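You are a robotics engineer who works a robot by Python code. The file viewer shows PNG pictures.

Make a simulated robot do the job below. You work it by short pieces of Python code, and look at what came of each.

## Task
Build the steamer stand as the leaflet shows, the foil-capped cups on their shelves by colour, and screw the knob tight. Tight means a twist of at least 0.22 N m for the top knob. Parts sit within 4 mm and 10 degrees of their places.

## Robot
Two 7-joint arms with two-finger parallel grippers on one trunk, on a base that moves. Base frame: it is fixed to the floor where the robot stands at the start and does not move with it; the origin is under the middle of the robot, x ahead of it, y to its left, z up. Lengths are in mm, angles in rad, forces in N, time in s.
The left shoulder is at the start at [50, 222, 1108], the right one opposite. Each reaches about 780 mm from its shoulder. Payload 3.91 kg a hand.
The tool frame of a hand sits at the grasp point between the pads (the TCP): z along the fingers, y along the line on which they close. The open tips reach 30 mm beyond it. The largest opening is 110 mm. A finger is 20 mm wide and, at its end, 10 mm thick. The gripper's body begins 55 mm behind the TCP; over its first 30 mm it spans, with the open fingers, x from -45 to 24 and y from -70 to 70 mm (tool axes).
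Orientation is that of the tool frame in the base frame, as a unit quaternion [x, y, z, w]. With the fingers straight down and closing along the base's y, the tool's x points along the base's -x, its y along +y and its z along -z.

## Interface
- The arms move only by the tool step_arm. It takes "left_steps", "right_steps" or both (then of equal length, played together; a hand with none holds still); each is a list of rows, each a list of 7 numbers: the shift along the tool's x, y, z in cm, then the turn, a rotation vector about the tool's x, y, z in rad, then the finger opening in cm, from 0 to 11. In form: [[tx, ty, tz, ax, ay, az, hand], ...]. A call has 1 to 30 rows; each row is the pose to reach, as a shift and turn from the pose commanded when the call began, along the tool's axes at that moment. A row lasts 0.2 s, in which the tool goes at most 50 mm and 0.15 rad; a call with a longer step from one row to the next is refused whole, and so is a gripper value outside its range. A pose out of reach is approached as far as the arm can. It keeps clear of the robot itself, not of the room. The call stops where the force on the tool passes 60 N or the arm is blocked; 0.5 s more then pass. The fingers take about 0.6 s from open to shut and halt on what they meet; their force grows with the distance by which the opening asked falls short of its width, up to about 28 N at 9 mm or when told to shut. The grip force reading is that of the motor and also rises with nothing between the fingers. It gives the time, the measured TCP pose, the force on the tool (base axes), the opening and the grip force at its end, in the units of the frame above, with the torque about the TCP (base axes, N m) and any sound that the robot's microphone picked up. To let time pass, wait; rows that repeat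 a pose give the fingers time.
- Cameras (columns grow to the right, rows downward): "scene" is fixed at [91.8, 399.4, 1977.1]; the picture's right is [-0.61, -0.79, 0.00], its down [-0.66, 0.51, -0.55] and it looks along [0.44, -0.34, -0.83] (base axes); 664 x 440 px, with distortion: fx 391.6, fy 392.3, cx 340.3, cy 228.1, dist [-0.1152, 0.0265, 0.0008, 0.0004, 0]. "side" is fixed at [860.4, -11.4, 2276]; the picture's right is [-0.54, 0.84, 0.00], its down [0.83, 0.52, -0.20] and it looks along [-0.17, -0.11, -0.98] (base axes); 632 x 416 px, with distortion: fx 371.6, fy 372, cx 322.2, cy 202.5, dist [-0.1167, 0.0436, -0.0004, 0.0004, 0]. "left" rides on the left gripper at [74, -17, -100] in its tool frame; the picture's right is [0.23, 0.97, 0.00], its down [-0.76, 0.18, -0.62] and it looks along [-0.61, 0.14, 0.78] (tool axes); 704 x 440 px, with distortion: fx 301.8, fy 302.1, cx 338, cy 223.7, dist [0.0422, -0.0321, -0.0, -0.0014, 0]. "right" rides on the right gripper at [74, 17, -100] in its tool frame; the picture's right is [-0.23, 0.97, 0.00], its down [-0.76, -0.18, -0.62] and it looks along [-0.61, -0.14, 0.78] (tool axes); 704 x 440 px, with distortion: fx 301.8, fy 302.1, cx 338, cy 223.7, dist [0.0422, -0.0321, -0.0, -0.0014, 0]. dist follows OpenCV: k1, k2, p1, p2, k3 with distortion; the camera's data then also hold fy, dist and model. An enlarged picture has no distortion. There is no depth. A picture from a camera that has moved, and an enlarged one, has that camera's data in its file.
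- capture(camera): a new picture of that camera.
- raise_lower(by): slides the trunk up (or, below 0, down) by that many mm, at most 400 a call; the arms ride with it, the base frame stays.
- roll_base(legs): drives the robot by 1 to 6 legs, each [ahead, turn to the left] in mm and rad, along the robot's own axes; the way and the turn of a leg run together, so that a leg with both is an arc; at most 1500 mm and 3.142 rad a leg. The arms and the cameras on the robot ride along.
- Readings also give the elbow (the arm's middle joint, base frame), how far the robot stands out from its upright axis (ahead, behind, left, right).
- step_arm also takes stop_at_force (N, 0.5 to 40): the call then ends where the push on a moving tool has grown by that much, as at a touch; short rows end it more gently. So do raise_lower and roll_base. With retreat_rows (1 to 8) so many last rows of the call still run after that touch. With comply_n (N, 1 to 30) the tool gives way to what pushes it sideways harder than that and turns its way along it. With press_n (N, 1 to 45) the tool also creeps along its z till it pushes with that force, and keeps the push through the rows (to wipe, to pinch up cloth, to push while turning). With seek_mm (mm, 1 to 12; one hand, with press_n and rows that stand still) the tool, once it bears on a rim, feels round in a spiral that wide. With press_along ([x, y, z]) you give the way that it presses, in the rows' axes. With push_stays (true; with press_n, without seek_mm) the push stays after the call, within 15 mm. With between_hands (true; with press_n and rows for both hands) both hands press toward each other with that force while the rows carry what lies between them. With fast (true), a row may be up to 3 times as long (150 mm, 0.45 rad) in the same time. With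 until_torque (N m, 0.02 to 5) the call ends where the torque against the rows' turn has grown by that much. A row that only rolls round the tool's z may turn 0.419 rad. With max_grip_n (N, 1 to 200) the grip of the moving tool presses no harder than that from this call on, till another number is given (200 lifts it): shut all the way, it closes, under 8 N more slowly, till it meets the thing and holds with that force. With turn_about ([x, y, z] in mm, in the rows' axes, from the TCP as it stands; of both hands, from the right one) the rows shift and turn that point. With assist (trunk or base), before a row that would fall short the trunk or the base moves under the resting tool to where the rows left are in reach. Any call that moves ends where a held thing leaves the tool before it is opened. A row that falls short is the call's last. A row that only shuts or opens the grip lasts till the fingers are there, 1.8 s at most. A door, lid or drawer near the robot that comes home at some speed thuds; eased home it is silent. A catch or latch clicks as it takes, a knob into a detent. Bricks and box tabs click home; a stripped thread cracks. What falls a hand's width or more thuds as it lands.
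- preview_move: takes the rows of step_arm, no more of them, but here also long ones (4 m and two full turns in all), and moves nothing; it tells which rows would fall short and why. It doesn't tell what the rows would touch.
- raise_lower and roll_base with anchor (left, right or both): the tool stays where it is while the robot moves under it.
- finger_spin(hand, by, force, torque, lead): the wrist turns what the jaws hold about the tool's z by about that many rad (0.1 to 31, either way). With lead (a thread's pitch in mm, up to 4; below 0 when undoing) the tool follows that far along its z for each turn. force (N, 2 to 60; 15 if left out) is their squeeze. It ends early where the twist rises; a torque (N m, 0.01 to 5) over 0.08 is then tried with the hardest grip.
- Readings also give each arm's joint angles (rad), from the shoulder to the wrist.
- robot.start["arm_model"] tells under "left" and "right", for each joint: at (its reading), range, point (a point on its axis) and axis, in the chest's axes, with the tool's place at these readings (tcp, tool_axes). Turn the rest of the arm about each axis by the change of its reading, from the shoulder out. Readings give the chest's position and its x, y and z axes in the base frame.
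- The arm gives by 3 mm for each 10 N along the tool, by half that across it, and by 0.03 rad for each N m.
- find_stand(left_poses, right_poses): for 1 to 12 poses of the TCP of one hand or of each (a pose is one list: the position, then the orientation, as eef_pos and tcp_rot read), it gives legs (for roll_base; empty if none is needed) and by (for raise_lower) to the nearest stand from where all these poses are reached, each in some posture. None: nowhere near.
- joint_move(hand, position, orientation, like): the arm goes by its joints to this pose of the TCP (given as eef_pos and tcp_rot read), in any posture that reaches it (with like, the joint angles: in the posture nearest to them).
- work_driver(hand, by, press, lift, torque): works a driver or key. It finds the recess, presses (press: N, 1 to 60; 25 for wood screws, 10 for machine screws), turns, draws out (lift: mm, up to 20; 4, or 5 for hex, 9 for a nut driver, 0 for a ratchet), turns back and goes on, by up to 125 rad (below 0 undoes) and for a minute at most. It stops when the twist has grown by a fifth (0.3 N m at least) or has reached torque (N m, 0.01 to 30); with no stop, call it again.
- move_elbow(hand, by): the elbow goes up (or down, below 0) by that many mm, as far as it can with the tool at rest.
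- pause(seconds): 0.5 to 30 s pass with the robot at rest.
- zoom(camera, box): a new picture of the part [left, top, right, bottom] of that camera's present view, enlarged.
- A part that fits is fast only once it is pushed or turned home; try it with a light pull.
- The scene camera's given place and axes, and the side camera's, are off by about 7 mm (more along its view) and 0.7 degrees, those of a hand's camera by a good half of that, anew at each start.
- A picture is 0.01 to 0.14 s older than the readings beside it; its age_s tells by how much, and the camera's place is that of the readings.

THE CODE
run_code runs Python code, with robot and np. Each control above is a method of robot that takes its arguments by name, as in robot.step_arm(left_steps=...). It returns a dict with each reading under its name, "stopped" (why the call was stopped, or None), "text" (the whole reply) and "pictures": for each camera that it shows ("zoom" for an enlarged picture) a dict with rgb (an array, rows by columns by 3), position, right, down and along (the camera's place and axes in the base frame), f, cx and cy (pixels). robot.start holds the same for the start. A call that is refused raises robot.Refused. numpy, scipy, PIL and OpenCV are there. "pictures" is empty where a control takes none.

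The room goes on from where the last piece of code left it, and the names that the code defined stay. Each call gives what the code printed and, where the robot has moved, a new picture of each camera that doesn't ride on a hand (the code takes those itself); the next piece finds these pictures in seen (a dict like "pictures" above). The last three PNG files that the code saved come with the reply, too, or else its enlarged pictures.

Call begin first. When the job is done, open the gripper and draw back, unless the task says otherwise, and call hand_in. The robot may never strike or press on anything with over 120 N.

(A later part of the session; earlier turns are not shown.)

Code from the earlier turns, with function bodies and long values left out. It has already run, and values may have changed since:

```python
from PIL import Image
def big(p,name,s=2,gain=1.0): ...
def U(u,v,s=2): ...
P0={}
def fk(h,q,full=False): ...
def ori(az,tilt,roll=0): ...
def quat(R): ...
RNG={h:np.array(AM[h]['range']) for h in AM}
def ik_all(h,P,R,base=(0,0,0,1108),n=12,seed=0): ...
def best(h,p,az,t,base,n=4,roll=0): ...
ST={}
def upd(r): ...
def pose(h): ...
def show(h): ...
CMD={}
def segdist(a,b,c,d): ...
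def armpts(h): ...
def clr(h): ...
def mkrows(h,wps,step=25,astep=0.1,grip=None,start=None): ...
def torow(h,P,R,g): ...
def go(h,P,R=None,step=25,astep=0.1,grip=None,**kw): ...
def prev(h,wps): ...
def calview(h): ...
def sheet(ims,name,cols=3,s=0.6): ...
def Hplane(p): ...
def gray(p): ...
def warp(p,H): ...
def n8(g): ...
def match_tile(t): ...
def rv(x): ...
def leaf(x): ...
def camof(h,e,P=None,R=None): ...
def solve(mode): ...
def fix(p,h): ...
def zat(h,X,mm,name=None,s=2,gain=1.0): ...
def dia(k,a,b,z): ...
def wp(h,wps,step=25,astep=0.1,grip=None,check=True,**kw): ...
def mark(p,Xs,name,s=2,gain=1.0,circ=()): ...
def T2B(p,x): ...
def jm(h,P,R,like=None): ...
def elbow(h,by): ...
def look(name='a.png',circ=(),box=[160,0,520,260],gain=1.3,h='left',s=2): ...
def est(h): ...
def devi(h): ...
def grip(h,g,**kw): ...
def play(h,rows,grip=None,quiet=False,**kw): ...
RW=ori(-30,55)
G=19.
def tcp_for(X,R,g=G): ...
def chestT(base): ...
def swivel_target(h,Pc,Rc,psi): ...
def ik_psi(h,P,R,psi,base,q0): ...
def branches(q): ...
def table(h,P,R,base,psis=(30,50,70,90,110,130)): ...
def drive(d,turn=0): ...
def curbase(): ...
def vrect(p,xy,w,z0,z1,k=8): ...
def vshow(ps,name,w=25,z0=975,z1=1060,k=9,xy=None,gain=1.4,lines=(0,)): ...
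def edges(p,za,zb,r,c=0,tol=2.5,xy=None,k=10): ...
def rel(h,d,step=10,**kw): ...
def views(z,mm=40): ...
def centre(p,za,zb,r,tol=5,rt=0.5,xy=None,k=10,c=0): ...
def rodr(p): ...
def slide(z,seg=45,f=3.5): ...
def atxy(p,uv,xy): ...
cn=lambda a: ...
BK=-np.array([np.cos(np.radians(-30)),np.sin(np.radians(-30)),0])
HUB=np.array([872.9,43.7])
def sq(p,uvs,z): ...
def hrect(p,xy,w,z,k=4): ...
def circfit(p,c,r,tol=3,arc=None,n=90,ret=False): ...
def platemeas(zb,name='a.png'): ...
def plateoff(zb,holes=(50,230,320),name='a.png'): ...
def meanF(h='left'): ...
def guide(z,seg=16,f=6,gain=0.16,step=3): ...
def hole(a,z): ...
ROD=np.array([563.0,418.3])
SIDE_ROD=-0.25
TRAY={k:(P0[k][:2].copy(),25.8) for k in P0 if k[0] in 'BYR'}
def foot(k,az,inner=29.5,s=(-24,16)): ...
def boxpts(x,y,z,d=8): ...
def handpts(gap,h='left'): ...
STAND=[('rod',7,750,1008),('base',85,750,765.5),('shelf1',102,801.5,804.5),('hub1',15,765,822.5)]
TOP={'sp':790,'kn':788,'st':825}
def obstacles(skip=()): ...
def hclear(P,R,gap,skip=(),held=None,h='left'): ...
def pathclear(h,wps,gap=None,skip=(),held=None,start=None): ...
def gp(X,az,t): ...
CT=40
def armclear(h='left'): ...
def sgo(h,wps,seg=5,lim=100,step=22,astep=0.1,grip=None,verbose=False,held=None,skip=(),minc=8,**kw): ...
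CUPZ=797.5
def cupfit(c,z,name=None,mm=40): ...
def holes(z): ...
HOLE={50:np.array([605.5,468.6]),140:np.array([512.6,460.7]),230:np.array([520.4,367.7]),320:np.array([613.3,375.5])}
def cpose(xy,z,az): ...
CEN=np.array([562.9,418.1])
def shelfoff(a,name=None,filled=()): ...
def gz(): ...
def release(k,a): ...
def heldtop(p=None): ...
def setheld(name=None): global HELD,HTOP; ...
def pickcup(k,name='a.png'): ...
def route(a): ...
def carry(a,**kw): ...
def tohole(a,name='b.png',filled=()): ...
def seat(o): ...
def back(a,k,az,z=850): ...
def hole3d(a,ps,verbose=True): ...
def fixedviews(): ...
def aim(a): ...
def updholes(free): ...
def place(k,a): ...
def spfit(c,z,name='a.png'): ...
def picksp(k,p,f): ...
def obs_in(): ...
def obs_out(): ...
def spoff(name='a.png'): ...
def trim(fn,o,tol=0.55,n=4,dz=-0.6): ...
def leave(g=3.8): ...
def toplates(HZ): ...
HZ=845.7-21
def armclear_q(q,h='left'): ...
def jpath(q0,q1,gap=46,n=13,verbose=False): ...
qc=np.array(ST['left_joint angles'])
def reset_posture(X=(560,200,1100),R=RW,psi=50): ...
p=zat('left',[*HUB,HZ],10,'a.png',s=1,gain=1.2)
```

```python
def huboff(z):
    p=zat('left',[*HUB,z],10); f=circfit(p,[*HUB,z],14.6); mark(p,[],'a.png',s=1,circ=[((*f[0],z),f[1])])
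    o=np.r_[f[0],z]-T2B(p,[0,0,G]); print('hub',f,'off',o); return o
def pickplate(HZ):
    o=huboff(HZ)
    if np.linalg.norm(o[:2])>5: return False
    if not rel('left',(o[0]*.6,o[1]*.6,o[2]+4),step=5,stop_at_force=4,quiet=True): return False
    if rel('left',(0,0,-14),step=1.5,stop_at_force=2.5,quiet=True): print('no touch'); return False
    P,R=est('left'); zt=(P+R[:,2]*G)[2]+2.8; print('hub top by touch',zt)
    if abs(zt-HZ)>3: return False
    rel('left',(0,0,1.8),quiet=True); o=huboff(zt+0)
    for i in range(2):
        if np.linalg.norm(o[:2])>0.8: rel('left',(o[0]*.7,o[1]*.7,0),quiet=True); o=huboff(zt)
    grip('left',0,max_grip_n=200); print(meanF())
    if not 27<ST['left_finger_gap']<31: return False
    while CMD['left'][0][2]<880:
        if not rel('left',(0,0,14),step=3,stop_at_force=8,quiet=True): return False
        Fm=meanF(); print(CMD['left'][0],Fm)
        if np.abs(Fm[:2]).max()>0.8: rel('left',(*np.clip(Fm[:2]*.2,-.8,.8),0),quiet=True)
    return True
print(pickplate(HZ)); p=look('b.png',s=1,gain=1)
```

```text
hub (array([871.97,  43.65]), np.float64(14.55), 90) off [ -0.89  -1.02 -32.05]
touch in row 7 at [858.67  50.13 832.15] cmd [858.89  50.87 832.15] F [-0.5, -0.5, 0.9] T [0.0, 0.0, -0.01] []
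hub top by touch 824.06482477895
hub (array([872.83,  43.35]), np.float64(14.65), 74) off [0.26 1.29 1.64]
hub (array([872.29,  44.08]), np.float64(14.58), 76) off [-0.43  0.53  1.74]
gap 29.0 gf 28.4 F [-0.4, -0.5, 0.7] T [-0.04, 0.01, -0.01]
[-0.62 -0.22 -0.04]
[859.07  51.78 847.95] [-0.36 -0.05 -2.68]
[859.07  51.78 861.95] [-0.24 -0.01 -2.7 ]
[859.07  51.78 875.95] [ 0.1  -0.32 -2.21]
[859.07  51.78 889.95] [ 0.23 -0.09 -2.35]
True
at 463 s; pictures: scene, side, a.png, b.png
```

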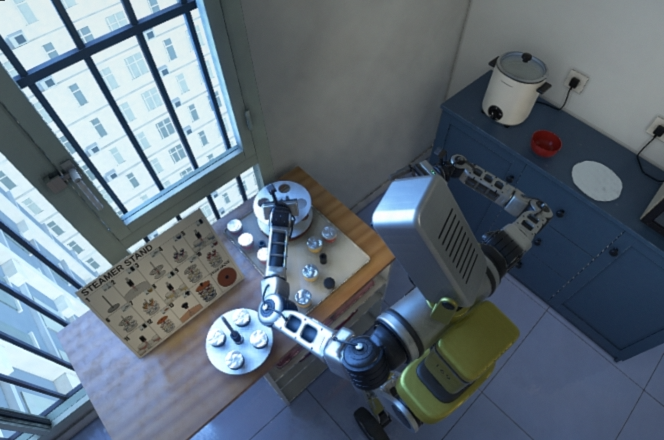

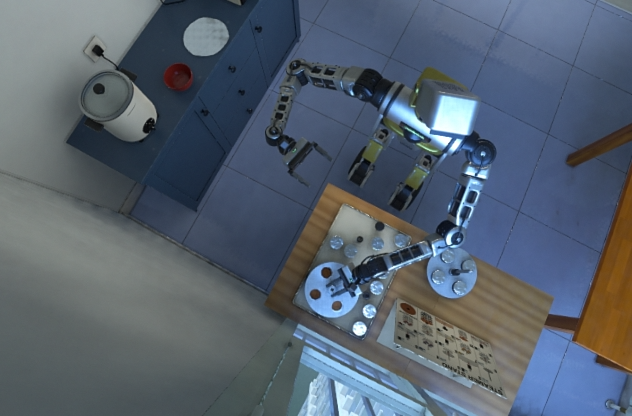

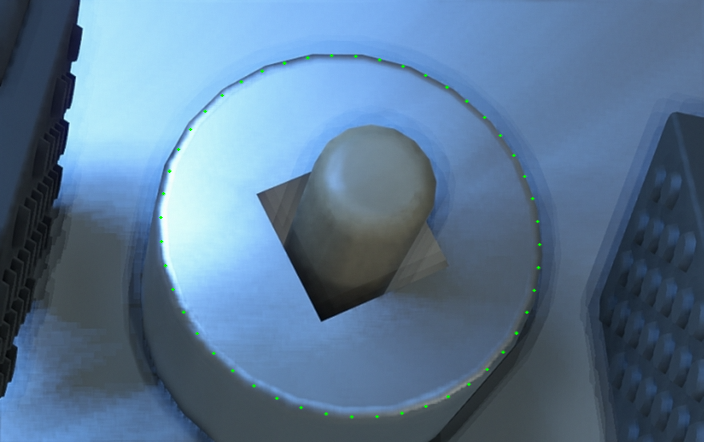

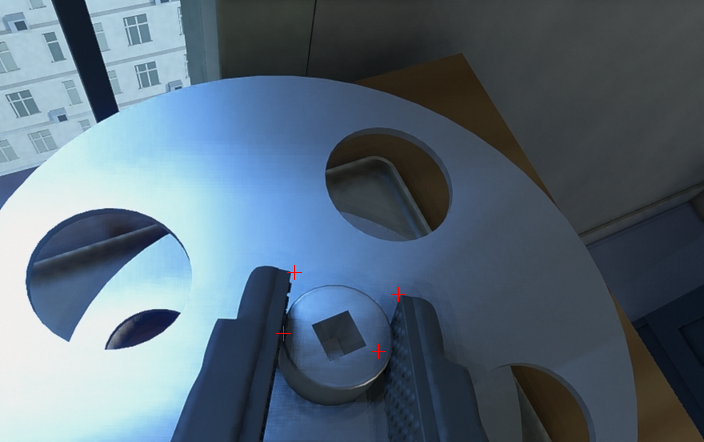

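```python
PLH=(102,-20,-16)
def carryplate():
    if not sgo('left',[((850,54,925),RW)],step=15,held=PLH): return False
    if ST['left_elbow'][2]>965: elbow('left',-(ST['left_elbow'][2]-955))
    if not sgo('left',[((800,60,950),RW)],step=18,held=PLH): return False
    drive(116-ST['chest position'][0])
    if not sgo('left',[(tcp_for((630,190,1065),RW),RW),(tcp_for((*ROD,1065),RW),RW),(tcp_for((*ROD,1036),RW),RW)],step=20,seg=6,held=PLH,minc=5): return False
    obs_in(); meanF(); return True
def plateoff(name='a.png',holes=True):
    meanF(); P,R=est('left'); zb=(P+R[:,2]*G)[2]-19
    pr=zat('right',[*ROD,zb],125); pd=zat('side',[*ROD,zb],25); pl=zat('left',[*ROD,zb+21],10)
    d=np.linalg.norm(ROD-pr['position'][:2]); hw=102/np.sqrt(1-(102/d)**2); zc=pr['position'][2]
    za=zc+(zb+1.5-zc)/(1-(102/d)**2)
    im,e=vrect(pr,ROD,115,zb-25,zb+25,5); Image.fromarray(im).save(name)
    a=centre(pr,955,975,rodr(pr)); b=centre(pr,za-0.8,za+0.8,hw,rt=0.6)
    c=circfit(pd,[*ROD,zb+3],102,tol=4); f=circfit(pl,[*ROD,zb+21],14.6,tol=4)
    ee=lambda p:(lambda d:np.array([d[1],-d[0]])/np.linalg.norm(d))(ROD-p['position'][:2])
    A=np.array([2*a[2],2*ee(pd),[.7,0],[0,.7]]); y=np.r_[2*(b[0]-a[0]),2*((c[0]-ROD)@ee(pd)-SIDE_ROD),.7*(f[0]-ROD)]
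    o=np.linalg.lstsq(A,y,rcond=None)[0]; yaw=None
    if holes:
        h1=circfit(pd,[*(c[0]+HOLE[50]-CEN),zb+3],21.9,tol=5); h2=circfit(pd,[*(c[0]+HOLE[230]-CEN),zb+3],21.9,tol=5); dd=h1[0]-h2[0]
        yaw=round(np.degrees(np.arctan2(dd[1],dd[0]))-45,1)
    print('zb',round(zb,1),'rod',a[:2],'plate',b[:2],'side',c[0]-ROD,c[2],'left',f[0]-ROD,f[2],'-> offset',o,'res',A@o-y,'yaw',yaw); return o
if carryplate(): o=plateoff()
```

```text
left at [850.  54. 925.] dev [ 0.6 -1.3 -2. ] [0. 0. 2.] F [0.3, 0.5, -2.3] gap 29.0 elb [488.4, 307.6, 1006.2] clr [134, 134, 326] q [ 1.13  0.36 -1.08  1.2  -2.31  0.76  0.28]
  hand clr (42.8, 'held', 'stack') arm clr (127, 'rod')
elbow None [471.0, 265.5, 956.2] [177, 177, 327] [ 0.93  0.2  -0.67  1.2  -2.5   0.93  0.04] [ 0.6 -1.8 -1.7]
left at [800.  60. 950.] dev [ 1.2  0.5 -1.5] [0. 0. 2.] F [0.6, 0.7, -3.3] gap 29.0 elb [454.8, 297.5, 943.9] clr [164, 163, 302] q [ 0.85  0.3  -0.65  1.52 -2.54  1.09  0.17]
  hand clr (73.3, 'held', 'stack') arm clr (131, 'B1')
drive None [116.0, -0.8, -0.009] yaw -0.0015 dev [ 1.81  1.   -0.53] [ 4.57 -1.41  4.76]
left at [ 549.52  426.08 1046.9 ] dev [ 2.68 -0.08 -1.6 ] [ 1. -3. -0.] F [-0.2, -0.5, -2.7] gap 28.9 elb [209.4, 472.1, 957.1] clr [360, 219, 32] q [ 0.12  0.94  0.6   1.89 -1.66  1.5  -0.42]
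  hand clr (15.6, 'finger', 'rod') arm clr (162, 'rod')
right at [500. 130. 975.] dev [-0.6  0.6  1.4] [-7. -7.  2.] F [-0.1, 0.0, -0.5] gap 110.1 elb [293.6, -280.2, 853.5] clr [747, 476, 294] q [ 0.42  0.24 -0.95  1.84 -1.12  0.22 -1.46]
zb 1015.0 rod (-0.45, 11.98) plate (0.2, 209.44) side [0.84 0.62] 80 left [1.1  0.39] 62 -> offset [0.91 0.85] res [ 0.17 -0.14 -0.14  0.32] yaw 1.1
at 480 s; pictures: scene, side, a.png
```

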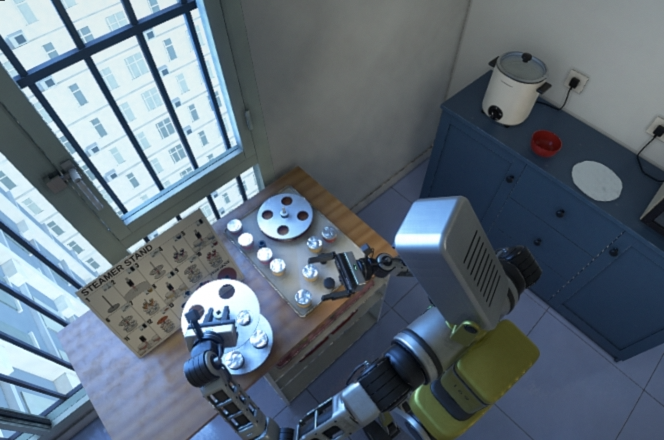

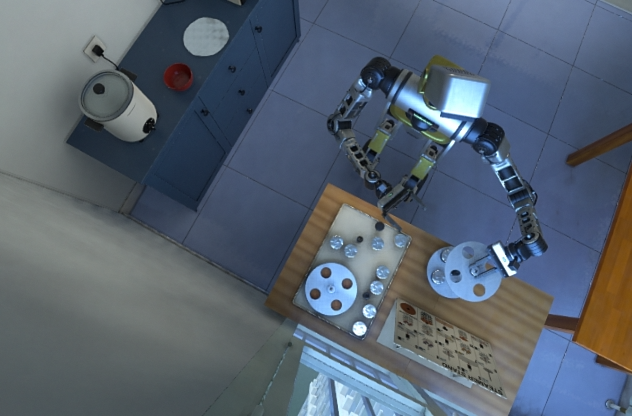

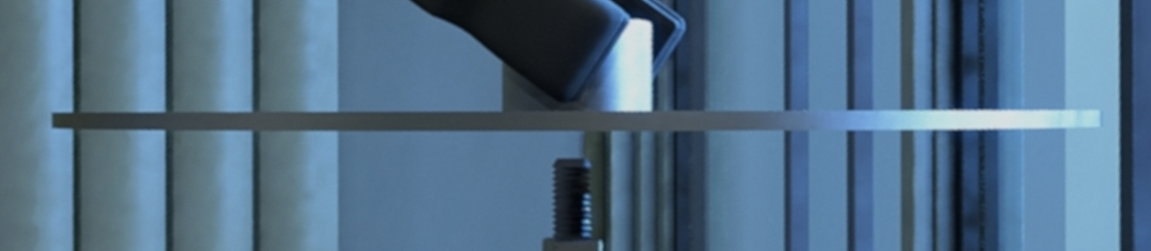

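```python
def yawby(deg,d=(0,0,0)):
    P,R=CMD['left']; g=P+R[:,2]*G+d; R2=rv([0,0,np.radians(deg)])@R
    return go('left',g-R2[:,2]*G,R2,astep=0.02,quiet=True)
yawby(3.8,(-o[0]*.6,-o[1]*.6,0)); o=plateoff()
o=trim(plateoff,o,tol=0.7)
ok=np.linalg.norm(o)<1 and rel('left',(-o[0]*.4,-o[1]*.4,-(est('left')[0][2]-29.9-995.5)),step=1.5,stop_at_force=2.5)
o=plateoff()
if ok: o=trim(plateoff,o,tol=0.45,dz=-0.3)
pl=zat('left',[*ROD,1016],10,'b.png',s=1)
```

```text
zb 1015.5 rod (-0.85, 11.97) plate (-1.7, 209.84) side [-0.54  0.24] 84 left [0.52 0.77] 62 -> offset [-0.6   0.81] res [ 0.23  0.06 -0.78  0.03] yaw 5.0
zb 1015.1 rod (-0.85, 11.97) plate (-1.0, 209.24) side [0.42 1.03] 83 left [-0.1   1.27] 63 -> offset [0.19 1.67] res [ 0.06 -0.15  0.2   0.28] yaw 4.9
zb 1013.7 rod (-0.85, 11.97) plate (-1.75, 210.24) side [-0.58 -0.38] 82 left [-0.78 -0.18] 63 -> offset [-0.8   0.25] res [ 0.13 -0.14 -0.02  0.3 ] yaw 4.9
zb 1014.5 rod (-0.85, 11.97) plate (-0.8, 210.24) side [ 0.48 -1.04] 82 left [-0.3  -1.22] 62 -> offset [ 0.08 -0.32] res [ 0.18 -0.33  0.27  0.63] yaw 5.0
left at [ 549.25  423.02 1026.1 ] dev [ 0.85 -0.52  0.6 ] [-3.  0.  5.] F [-0.2, 0.1, -1.8] gap 28.9 elb [201.6, 458.4, 939.1] clr [365, 207, 17] q [ 0.07  0.88  0.62  1.95 -1.75  1.47 -0.37]
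zb 996.8 rod (-0.9, 11.97) plate (-1.05, 210.84) side [ 0.19 -2.36] 83 left [ 0.04 -1.6 ] 62 -> offset [-0.31 -1.28] res [ 0.16 -0.08 -0.25  0.22] yaw 5.0
zb 996.4 rod (-0.9, 11.97) plate (-1.0, 209.84) side [ 0.49 -0.79] 82 left [ 0.15 -0.56] 62 -> offset [0.03 0.12] res [ 0.22 -0.22 -0.09  0.47] yaw 5.0
at 489 s; pictures: scene, side, a.png, b.png
```

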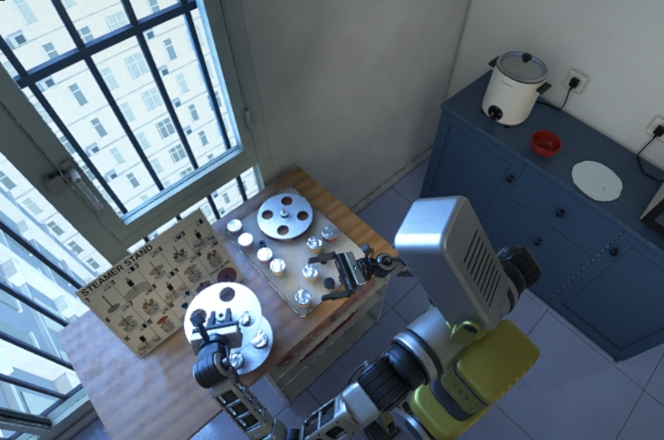

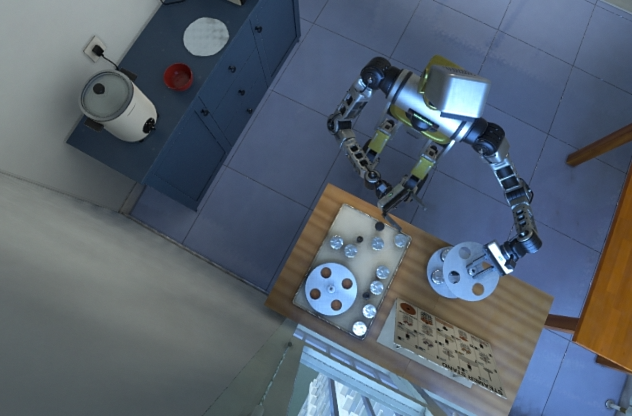

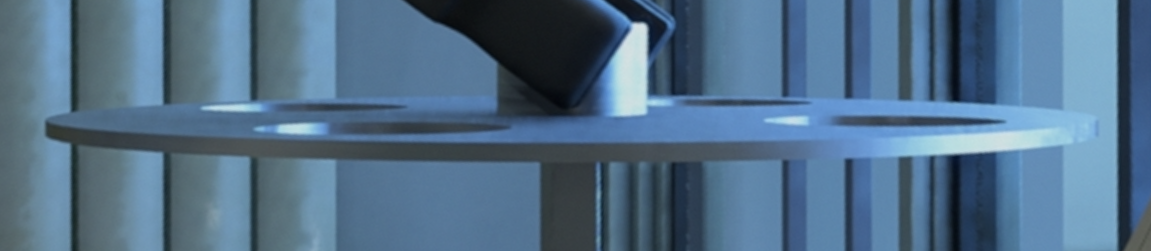

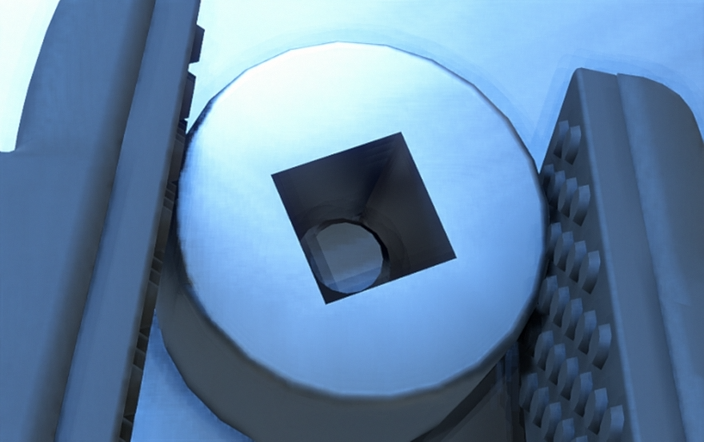

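```python
def downplate(zsp):
    if not rel('left',(0,0,-14),step=1.0,stop_at_force=5): return False
    if not guide(zsp+29.9+6): return False
    rel('left',(0,0,-13),step=1.2,stop_at_force=6); zb=est('left')[0][2]-29.9; print('plate bottom',zb,meanF())
    return abs(zb-zsp)<2.5
ok=downplate(858.7); print(ok)
p=zat('right',[*ROD,850],120,'b.png',s=1,gain=1.3)
```

```text
left at [ 549.45  423.85 1011.8 ] dev [ 0.95  0.65 -1.4 ] [-3.  0.  5.] F [0.2, 0.1, -2.2] gap 28.9 elb [191.5, 450.5, 933.1] clr [370, 199, 15] q [ 0.04  0.84  0.63  1.94 -1.76  1.45 -0.41]
[549.45 423.85 995.8 ] [-0.84  0.04 -2.54] [0.02, 0.02, -0.01]
[549.31 423.85 979.8 ] [-2.19  1.38 -1.38] [0.06, 0.05, -0.02]
[548.96 424.07 963.8 ] [ 0.38  1.71 -2.15] [0.11, 0.01, 0.09]
[548.96 424.34 947.8 ] [-0.35 -0.18 -2.45] [0.02, 0.01, 0.02]
[548.96 424.34 931.8 ] [-0.03 -0.11 -2.31] [0.04, 0.05, -0.02]
[548.96 424.34 915.8 ] [-0.49 -0.15 -2.45] [0.0, 0.04, -0.04]
[548.96 424.34 899.8 ] [-0.39 -0.2  -2.37] [0.0, 0.04, 0.02]
[548.96 424.34 894.6 ] [-0.73 -0.45 -1.73] [0.0, 0.05, -0.01]
touch in row 8 at [548.93 424.59 888.58] cmd [548.96 424.34 888.58] F [0.3, -0.7, 0.4] T [-0.03, 0.03, 0.01] []
plate bottom 858.683151998417 [ 0.51 -0.24  0.53]
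True
at 512 s; pictures: scene, side, b.png
```

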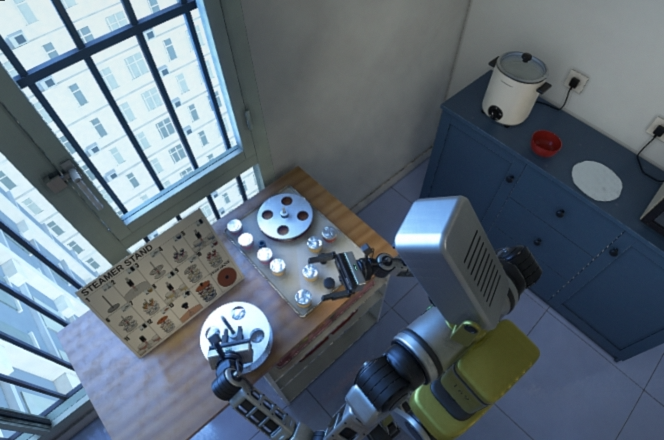

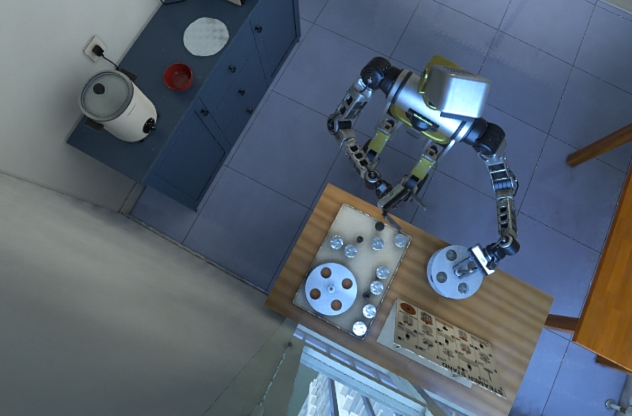

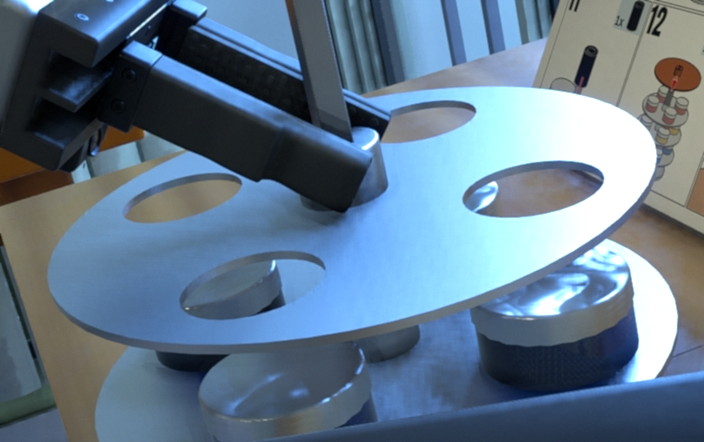

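```python
leave(4.6); SH=861.7; STAND+= [('shelf2',102,858.7,861.7),('hub2',15,858,879.7)]; TOP['st']=804
obs_out()
ok=sgo('left',[gp((490,400,SH+80),-28,45),gp((520,290,SH+80),-20,CT),gp((570,220,SH+60),-25,CT)],grip=6.0)
HOLE={50:np.array([605.5,468.6]),140:np.array([512.6,460.7]),230:np.array([520.4,367.7]),320:np.array([613.3,375.5])}
print(updholes([50,140,230,320]))
for k in('Y3','Y2','Y4','Y1'):
    print(k,[(az,round(foot(k,az)[0]),foot(k,az)[1]) for az in range(-70,41,10)])
```

```text
gap 45.5 gf 0.0 F [-0.7, 0.4, -0.3] T [-0.02, -0.03, 0.0]
right at [ 490. -230. 1040.] dev [0.8 0.9 4.1] [ -7. -12.   2.] F [-0.1, 0.4, 0.0] gap 110.1 elb [190.8, -494.3, 999.2] clr [762, 840, 650] q [ 0.07  1.15 -0.05  1.93 -0.44  1.09 -1.41]
left at [558.93 225.16 936.25] dev [ 0.87 -1.66  0.65] [ 3. -5.  2.] F [-0.5, 0.2, 0.2] gap 59.4 elb [262.4, 429.1, 925.4] clr [303, 192, 178] q [ 0.34  0.78 -0.2   2.25 -2.29  1.51  0.26]
  hand clr (27.7, 'finger', 'rod') arm clr (182, 'shelf2')
50 [('side', [-0.6, 0.4], 22.01, 87), ('scene', [-0.6, 0.4], 21.9, 86)] -> [604.89 468.98 861.8 ]
140 [('side', [-0.7, -0.1], 21.92, 82), ('scene', [-0.7, 0.2], 21.96, 87)] -> [511.91 460.79 861.42]
230 [('side', [-0.1, -0.2], 21.76, 90), ('scene', [-0.3, 0.0], 21.92, 89)] -> [520.24 367.65 861.28]
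320 [('side', [-0.1, 0.4], 21.87, 90), ('scene', [-0.1, 0.5], 21.89, 86)] -> [613.23 375.96 861.57]
True
Y3 [(-70, 46, 'Y2'), (-60, 48, 'knob'), (-50, 43, 'knob'), (-40, 39, 'knob'), (-30, 37, 'knob'), (-20, 37, 'knob'), (-10, 34, 'Y2'), (0, 29, 'Y2'), (10, 26, 'Y2'), (20, 25, 'Y2'), (30, 26, 'Y2'), (40, 24, 'Y2')]
Y2 [(-70, 10, 'knob'), (-60, 8, 'knob'), (-50, 5, 'knob'), (-40, 3, 'knob'), (-30, 5, 'knob'), (-20, 11, 'knob'), (-10, 17, 'sp3'), (0, 17, 'sp3'), (10, 17, 'Y3'), (20, 15, 'sp3'), (30, 14, 'sp3'), (40, 10, 'sp3')]
Y4 [(-70, -2, 'R2'), (-60, -4, 'R2'), (-50, -3, 'R2'), (-40, 2, 'R2'), (-30, 8, 'R2'), (-20, 14, 'R2'), (-10, 20, 'R2'), (0, 25, 'R2'), (10, 31, 'R2'), (20, 25, 'R2'), (30, 20, 'R2'), (40, 14, 'R2')]
Y1 [(-70, -3, 'sp3'), (-60, 0, 'sp3'), (-50, 8, 'sp3'), (-40, 3, 'R1'), (-30, -2, 'R1'), (-20, -4, 'R1'), (-10, -2, 'R1'), (0, -4, 'R1'), (10, -6, 'R1'), (20, -9, 'R1'), (30, -11, 'R1'), (40, -8, 'R1')]
at 522 s; pictures: scene, side, 1022_zoom.png, 1024_zoom.png, 1026_zoom.png
```

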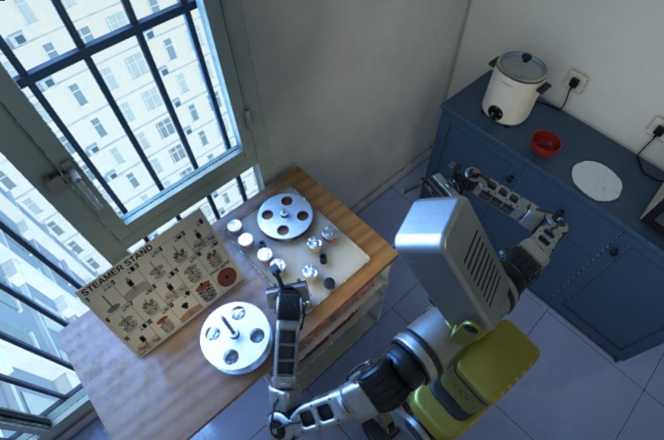

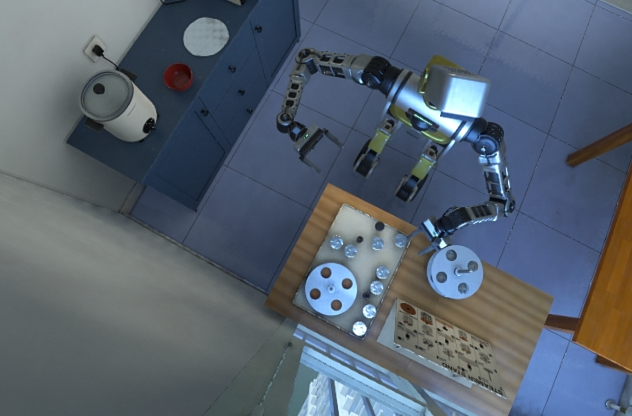

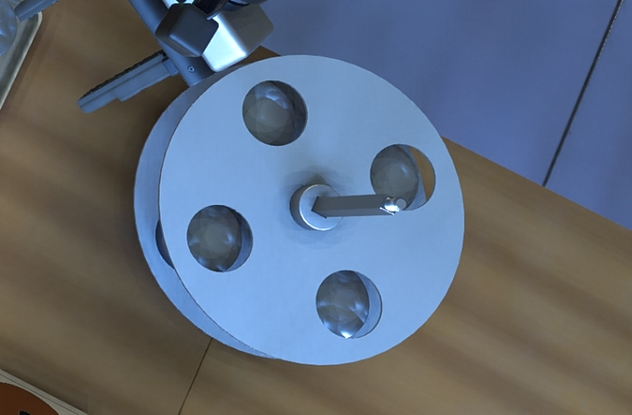

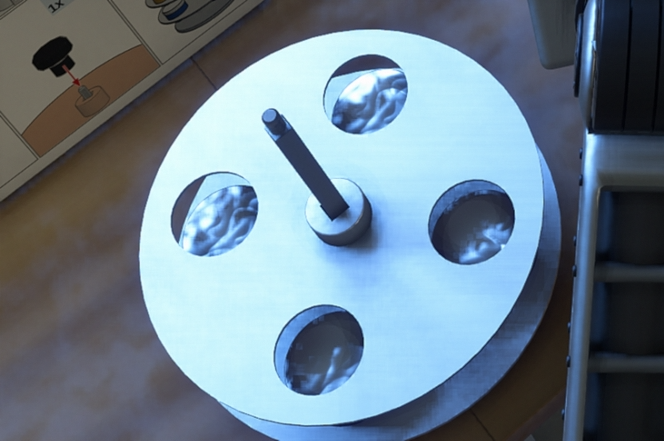

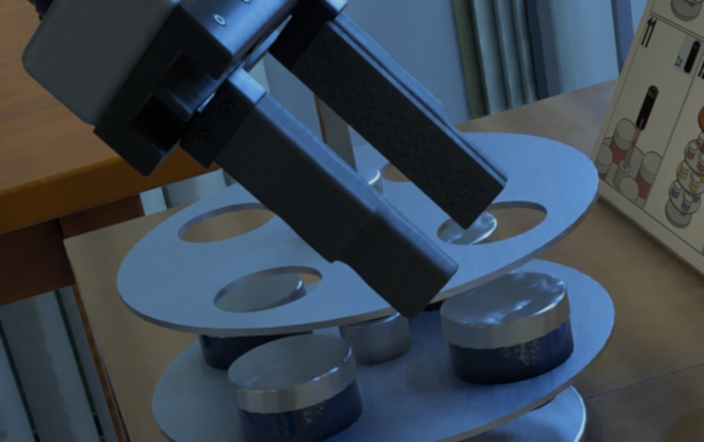

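```python
ok=sgo('left',[gp((*TRAY['Y3'][0],850),-25,CT)]); meanF()
ok=ok and pickcup('Y3') and place('Y3',320); print(ok)
p=zat('right',[*ROD,SH-20],120,'b.png',s=1,gain=1.3)
```

```text
left at [550.68 182.94 864.55] dev [ 1.92 -0.04 -0.25] [ 1. -4.  2.] F [-0.1, 0.5, -0.8] gap 59.4 elb [239.3, 401.0, 892.7] clr [325, 220, 218] q [ 0.21  0.68 -0.36  2.23 -2.54  1.36  0.28]
  hand clr (37.4, 'finger', 'Y3') arm clr (166, 'shelf2')
pick clr (25.6, 'finger', 'table')
cup (array([561.02, 179.2 ]), np.float64(25.73), 69) off [ -0.61  -0.81 -28.02]
left at [546.95 183.34 804.96] dev [ 0.35  1.76 -1.76] [ 3. -5.  0.] F [-0.1, 0.1, -0.5] gap 59.4 elb [210.1, 400.4, 882.5] clr [354, 222, 219] q [ 0.09  0.67 -0.4   2.13 -2.63  1.17  0.24]
gap 50.7 gf 16.8 F [0.9, -0.2, 1.4] T [-0.05, -0.02, 0.0]
held top 7.7 (np.float64(25.63), 84) [ 1.17  0.01 19.99]
held top 7.9 (np.float64(25.64), 80) [ 1.1  -0.02 19.93]
left at [606.84 363.89 946.26] dev [ 0.16 -1.49  1.84] [ 1. -0.  5.] F [-0.5, -0.1, -1.4] gap 50.7 elb [341.3, 452.8, 1055.4] clr [224, 140, 71] q [ 1.17  0.96 -1.15  1.85 -2.46  1.91  1.75]
  hand clr (21.4, 'finger', 'rod') arm clr (137, 'rod')
held top 7.3 (np.float64(25.65), 83) [ 1.25 -0.24 20.05]
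left at [606.94 363.62 920.93] dev [-1.14  0.68  1.07] [-1. -1.  4.] F [-0.4, -0.6, -0.7] gap 50.7 elb [342.0, 454.8, 1054.8] clr [227, 133, 70] q [ 1.18  0.98 -1.24  1.84 -2.46  1.83  1.81]
  hand clr (8.0, 'held', 'shelf2') arm clr (130, 'rod')
aim [ 0.26 -0.58] [-0.83  0.1 ]
touch in row 19 at [607.35 363.01 895.01] cmd [606.7  363.18 895.01] F [-0.7, 0.7, -0.6] T [0.08, 0.02, 0.0] []
cup top over shelf 26.1 [-0.53  0.12  0.35]
gap 59.6 gf 0.0 F [-1.2, 0.4, 0.7] T [0.03, 0.01, 0.03]
True
at 546 s; pictures: scene, side, a.png, b.png
```

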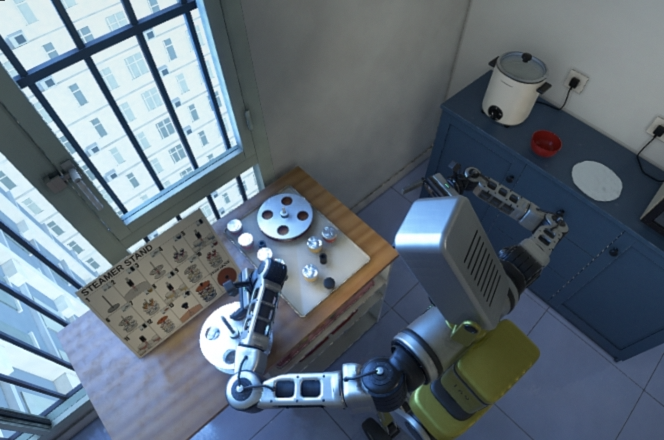

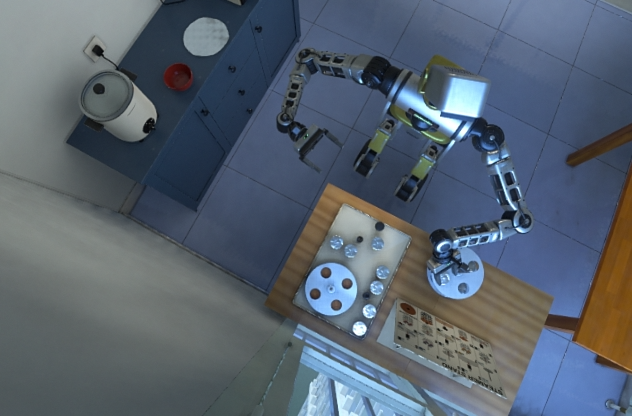

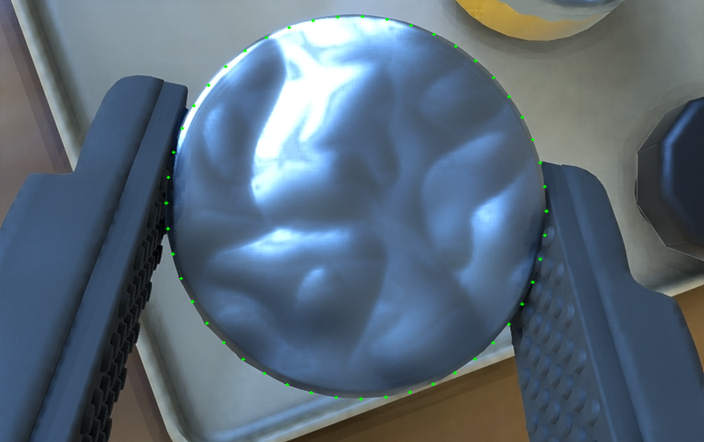

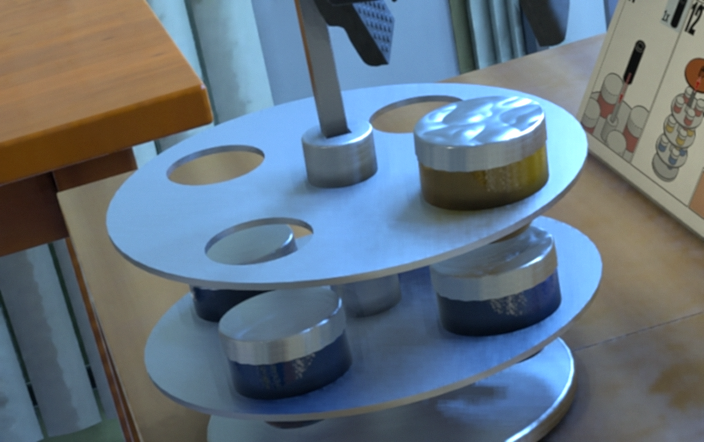

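```python
ok=back(320,'Y2',-10); meanF()
ok=ok and pickcup('Y2') and updholes([50,140,230]) and place('Y2',50); print(ok)
p=zat('right',[*ROD,SH-20],120,'b.png',s=1,gain=1.3)
```

```text
left at [610.11 108.23 864.55] dev [ 1.59 -1.43 -1.65] [ 5. -3.  8.] F [-0.7, 1.2, -0.3] gap 59.6 elb [386.5, 399.7, 1014.5] clr [177, 172, 299] q [ 1.1   0.7  -1.41  1.98 -2.59  1.28  1.19]
  hand clr (22.4, 'finger', 'Y3') arm clr (161, 'rod')
pick clr (19.4, 'finger', 'sp3')
cup (array([621.68, 106.35]), np.float64(25.57), 69) off [  0.41  -0.27 -28.26]
left at [608.89 109.09 806.31] dev [ 1.91  0.51 -0.01] [ 2. -3.  5.] F [0.0, 0.9, -0.5] gap 59.6 elb [377.0, 392.6, 993.1] clr [186, 179, 297] q [ 1.02  0.68 -1.48  1.9  -2.72  1.17  1.23]
gap 50.3 gf 19.1 F [0.1, -0.6, -0.1] T [0.03, -0.03, 0.02]
held top 4.8 (np.float64(25.62), 89) [-0.   -0.05 19.  ]
['stopped in row 6 (left hand): the held thing left the tool; the commanded pose is now the measured one']
!! stopped/short: stopped in row 6 (left hand): the held thing left the tool; the commanded pose is now the measured one at [610.  110.3 866.5] [ 1.11  1.21 -7.81] [ 0.   -0.01  0.  ] F [0.0, 0.4, 0.6]
held top -5.1 (np.float64(25.45), 29) [ 2.23  2.46 20.88]
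False
at 559 s; pictures: scene, side, a.png, b.png
```

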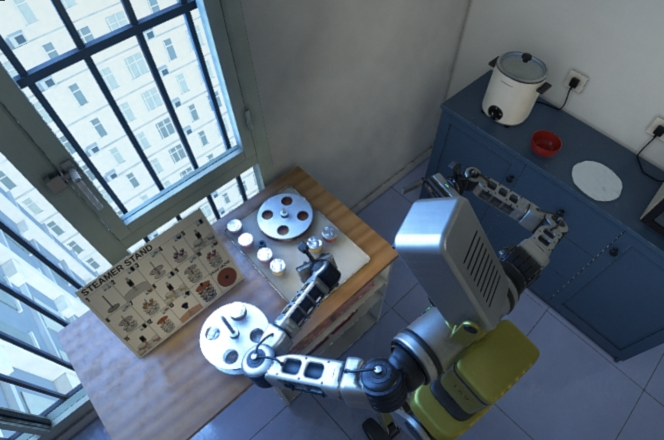

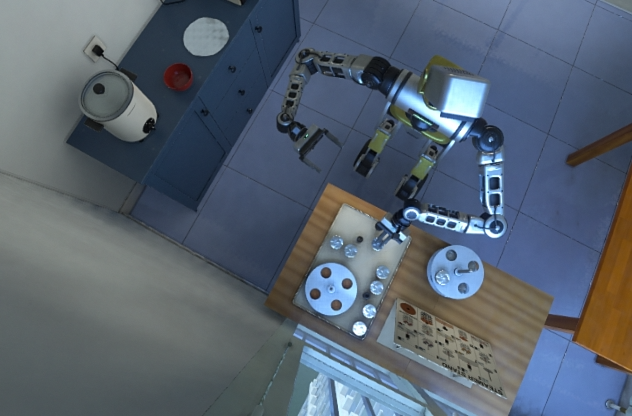

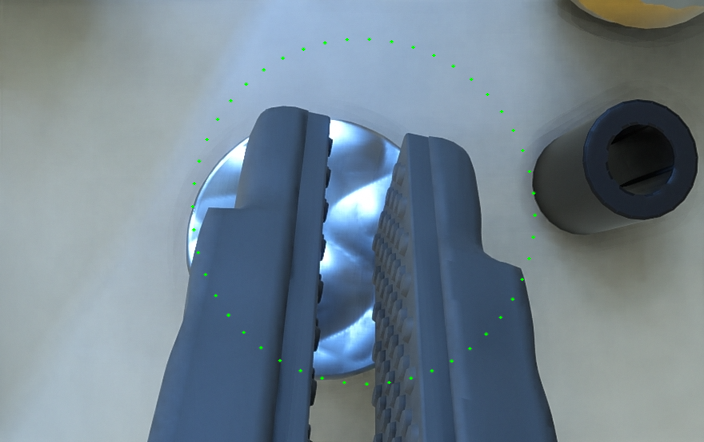

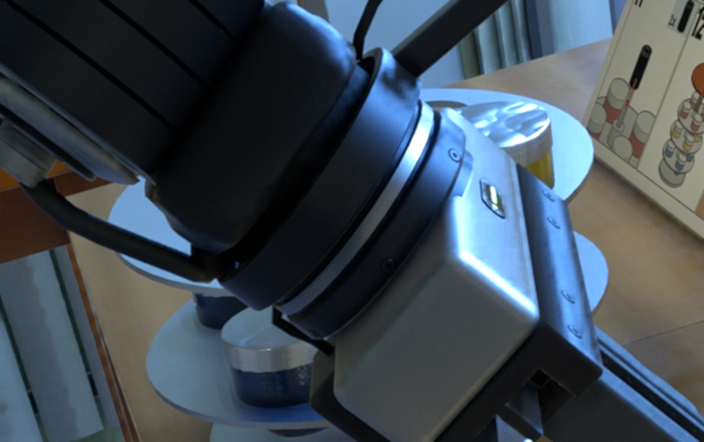

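```python
print(ST['text'][:900])
TRAY['Y2']=(P0['Y2'][:2].copy(),25.8)
CMD['left']=(CMD['left'][0],ori(-10,CT))
grip('left',6.0); meanF()
p,f=cupfit(TRAY['Y2'][0],CUPZ,'a.png',mm=50); print(f,TRAY['Y2'])
p=zat('right',[*TRAY['Y2'][0],775],45,'b.png',s=1.5,gain=1.3)
```

```text
time_s: 559.4
left_eef_pos: [610.0, 110.3, 866.5]
left_tcp_rot: [0.935, -0.08, 0.343, 0.028]
left_contact_force: [0.0, 0.4, 0.6]
left_wrist_torque: [-0.01, -0.01, 0.01]
left_finger_gap: 9.7
left_grasp_force: 0.1
left_joint angles: [1.129, 0.716, -1.429, 1.998, -2.583, 1.272, 1.199]
left_elbow: [385.8, 400.1, 1017.7]
right_eef_pos: [490.3, -227.6, 1044.1]
right_tcp_rot: [0.523, 0.461, 0.544, -0.467]
right_contact_force: [-0.2, 0.5, 0.2]
right_wrist_torque: [0.0, -0.01, 0.02]
right_finger_gap: 110.1
right_grasp_force: 0.0
right_joint angles: [0.073, 1.15, -0.054, 1.932, -0.442, 1.089, -1.41]
right_elbow: [193.2, -492.9, 997.8]
left joints allow a turn about the tool's z of: [5.061, -2.269]
trunk travel left (down, up): [-361.0, 122.0]
robot x, y, heading: [115.9, -0.8, -0.009]
stands out: [521.0, 293.0, 464.0, 563.0]
chest position: [117.2, -0.2, 1117.8]
chest axes: [[1.0, -0.0095, 0.0], [
gap 59.5 gf 0.1 F [0.6, -0.6, -0.3] T [-0.01, 0.03, 0.0]
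(array([623.25, 107.28]), np.float64(25.51), 89) (array([622.14, 106.11]), 25.8)
at 561 s; pictures: scene, side, a.png, b.png
```

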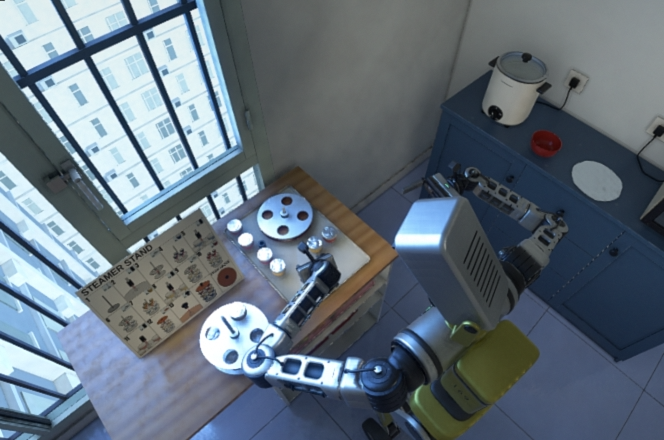

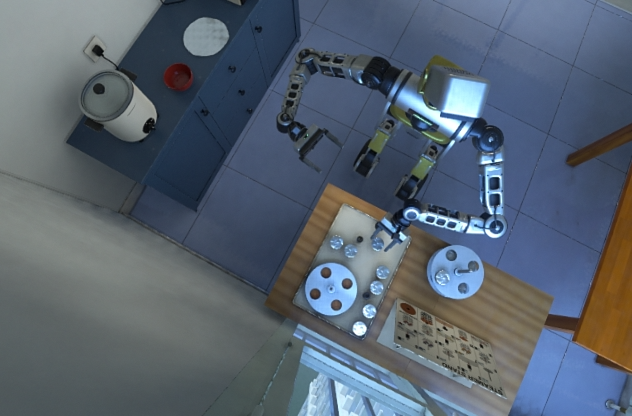

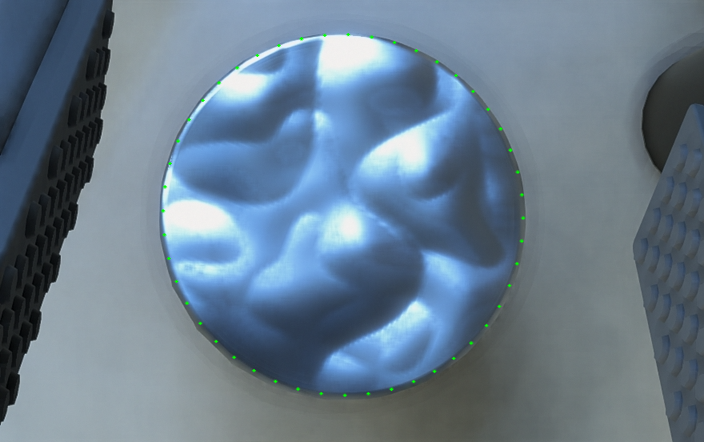

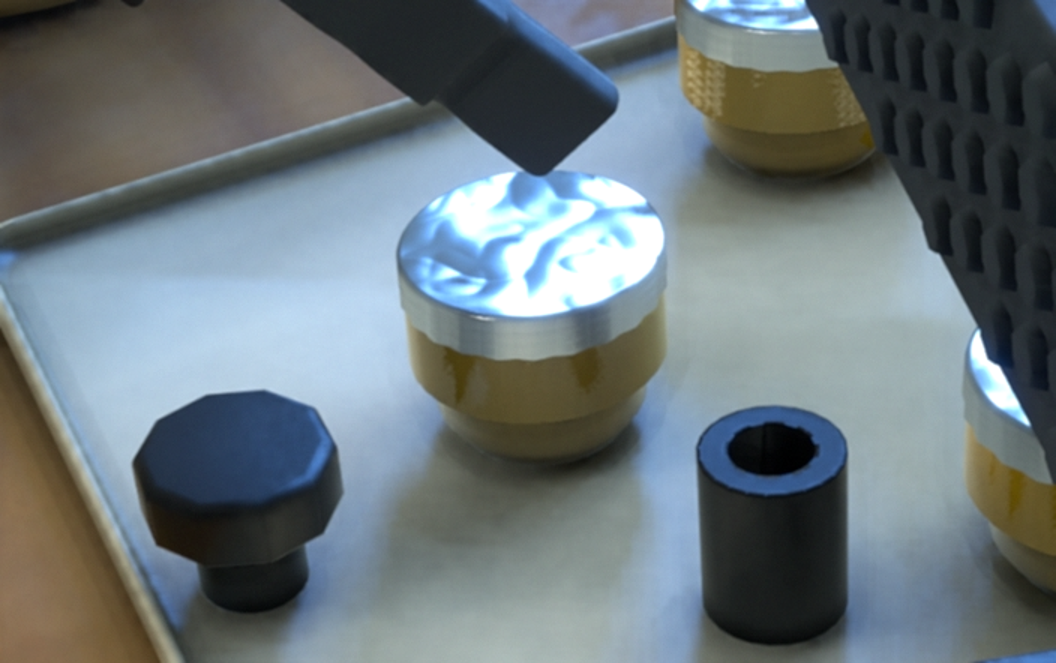

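```python
TRAY['Y2']=(f[0].copy(),25.8); GZ=789.5
def pickcup(k,name='a.png'):
    meanF(); p,f=cupfit(TRAY[k][0],CUPZ,mm=45); off=np.r_[f[0],GZ]-T2B(p,[0,0,G])
    if np.linalg.norm(f[0]-TRAY[k][0])>3.5 or f[2]<35: print('unsure',f); mark(p,[],name,s=1,circ=[((*f[0],CUPZ),f[1])]); return False
    tgt=CMD['left'][0]+off; R=CMD['left'][1]
    pc=pathclear('left',[(tgt,R)],skip=(k,)); print('pick clr',pc[0])
    if pc[0][0]<3: return False
    if not wp('left',[(tgt+[0,0,28]-off*[.4,.4,0],R)],step=10,quiet=True): return False
    p,f=cupfit(TRAY[k][0],CUPZ,mm=45); off=np.r_[f[0],GZ]-T2B(p,[0,0,G]); print('cup',f,'off',off)
    if np.linalg.norm(off[:2])>3.5: print('unsure'); return False
    if not wp('left',[(CMD['left'][0]+off*[.7,.7,1],R)],step=5,stop_at_force=4): return False
    grip('left',0,max_grip_n=200); meanF(); meanF()
    if not 45<ST['left_finger_gap']<53: print('bad grip'); return False
    hs=[heldtop()[0]]
    for dz,st in((4,1.5),(6,2),(8,4),(10,5)):
        if not rel('left',(0,0,dz),step=st,quiet=True): return False
        Fm=meanF(); hs.append(heldtop()[0]); print('  lift',round(hs[-1],1),Fm,ST['left_finger_gap'],ST['left_grasp_force'])
        if abs(hs[-1]-hs[0])>2.5: print('slip?'); setheld(name); return False
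    if not rel('left',(0,0,40),step=7,quiet=True): return False
    ok=setheld(name)
    if ok: del TRAY[k]
    return ok
ok=pickcup('Y2'); print(ok)
```

```text
pick clr (18.4, 'finger', 'sp3')
cup (array([623.46, 108.24]), np.float64(25.53), 69) off [ -0.52  -1.82 -28.34]
left at [610.26 108.53 803.48] dev [1.54 0.47 0.92] [ 2. -5.  5.] F [-0.4, 0.5, 0.7] gap 59.5 elb [377.9, 392.0, 990.9] clr [187, 180, 297] q [ 1.01  0.68 -1.48  1.89 -2.73  1.16  1.23]
gap 49.8 gf 28.0 F [0.9, -0.1, 0.4] T [-0.01, 0.01, 0.0]
  lift 7.0 [ 0.15 -0.03 -0.85] 49.8 28.0
  lift 7.1 [ 0.14 -0.48 -0.81] 49.8 27.5
  lift 7.9 [-0.06  0.16 -1.11] 49.8 28.0
  lift 8.0 [-0.07 -0.03 -1.02] 49.8 28.2
held top 8.2 (np.float64(25.73), 79) [-0.43 -0.19 18.64]
True
at 573 s; pictures: scene, side, a.png
```

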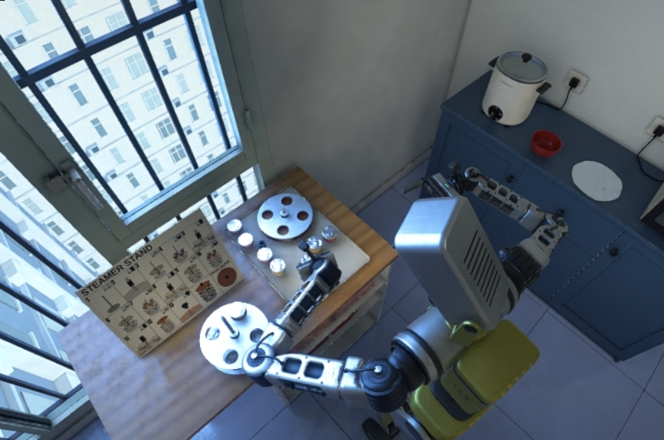

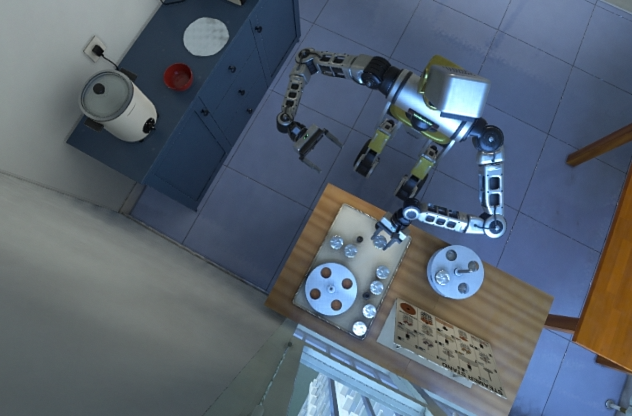

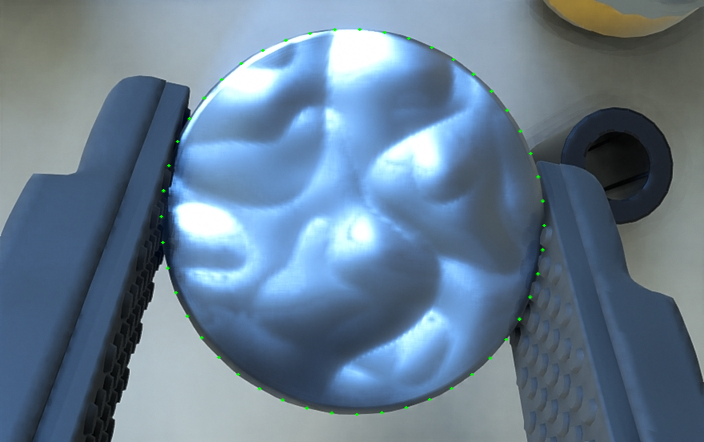

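```python
ok=updholes([50,140,230]) and place('Y2',50); print(ok)
p=zat('right',[*ROD,SH-20],120,'b.png',s=1,gain=1.3)
```

```text
50 [('side', [-0.3, 0.6], 22.26, 87), ('scene', [0.4, 0.2], 21.71, 87)] -> [604.78 469.13 862.9 ]
140 [('side', [-1.1, 1.4], 22.23, 83), ('scene', [1.8, 0.2], 21.83, 90)] -> [511.99 460.69 866.29]
230 [('side', [0.1, -0.1], 22.0, 90), ('scene', [-0.0, 0.1], 21.53, 74)] -> [520.28 367.7  861.48]
left at [599.68 479.6  946.25] dev [-3.28  0.5   0.35] [ 3. -7.  5.] F [-0.3, 1.2, 0.3] gap 49.8 elb [270.1, 503.8, 1103.5] clr [317, 187, 72] q [ 1.38  1.3  -1.4   1.05 -0.92  1.41 -1.44]
  hand clr (19.2, 'finger', 'rod') arm clr (163, 'rod')
held top 8.2 (np.float64(25.6), 80) [-0.45 -0.09 18.63]
left at [599.78 479.63 920.03] dev [-0.78 -0.13  2.37] [ 3. -7.  5.] F [-0.4, -0.6, -0.8] gap 49.8 elb [272.7, 499.4, 1096.3] clr [312, 178, 72] q [ 1.32  1.28 -1.41  1.03 -0.89  1.36 -1.49]
  hand clr (8.0, 'held', 'shelf2') arm clr (174, 'rod')
aim [ 1.51 -0.  ] [-0.5  -0.76]
touch in row 20 at [599.52 478.76 892.95] cmd [600.79 479.21 892.95] F [0.3, 0.1, 0.6] T [-0.02, 0.03, 0.0] []
cup top over shelf 24.9 [0.23 0.63 0.8 ]
gap 58.9 gf 0.0 F [-0.6, -0.3, 0.8] T [0.01, 0.04, -0.03]
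True
at 591 s; pictures: scene, side, b.png
```

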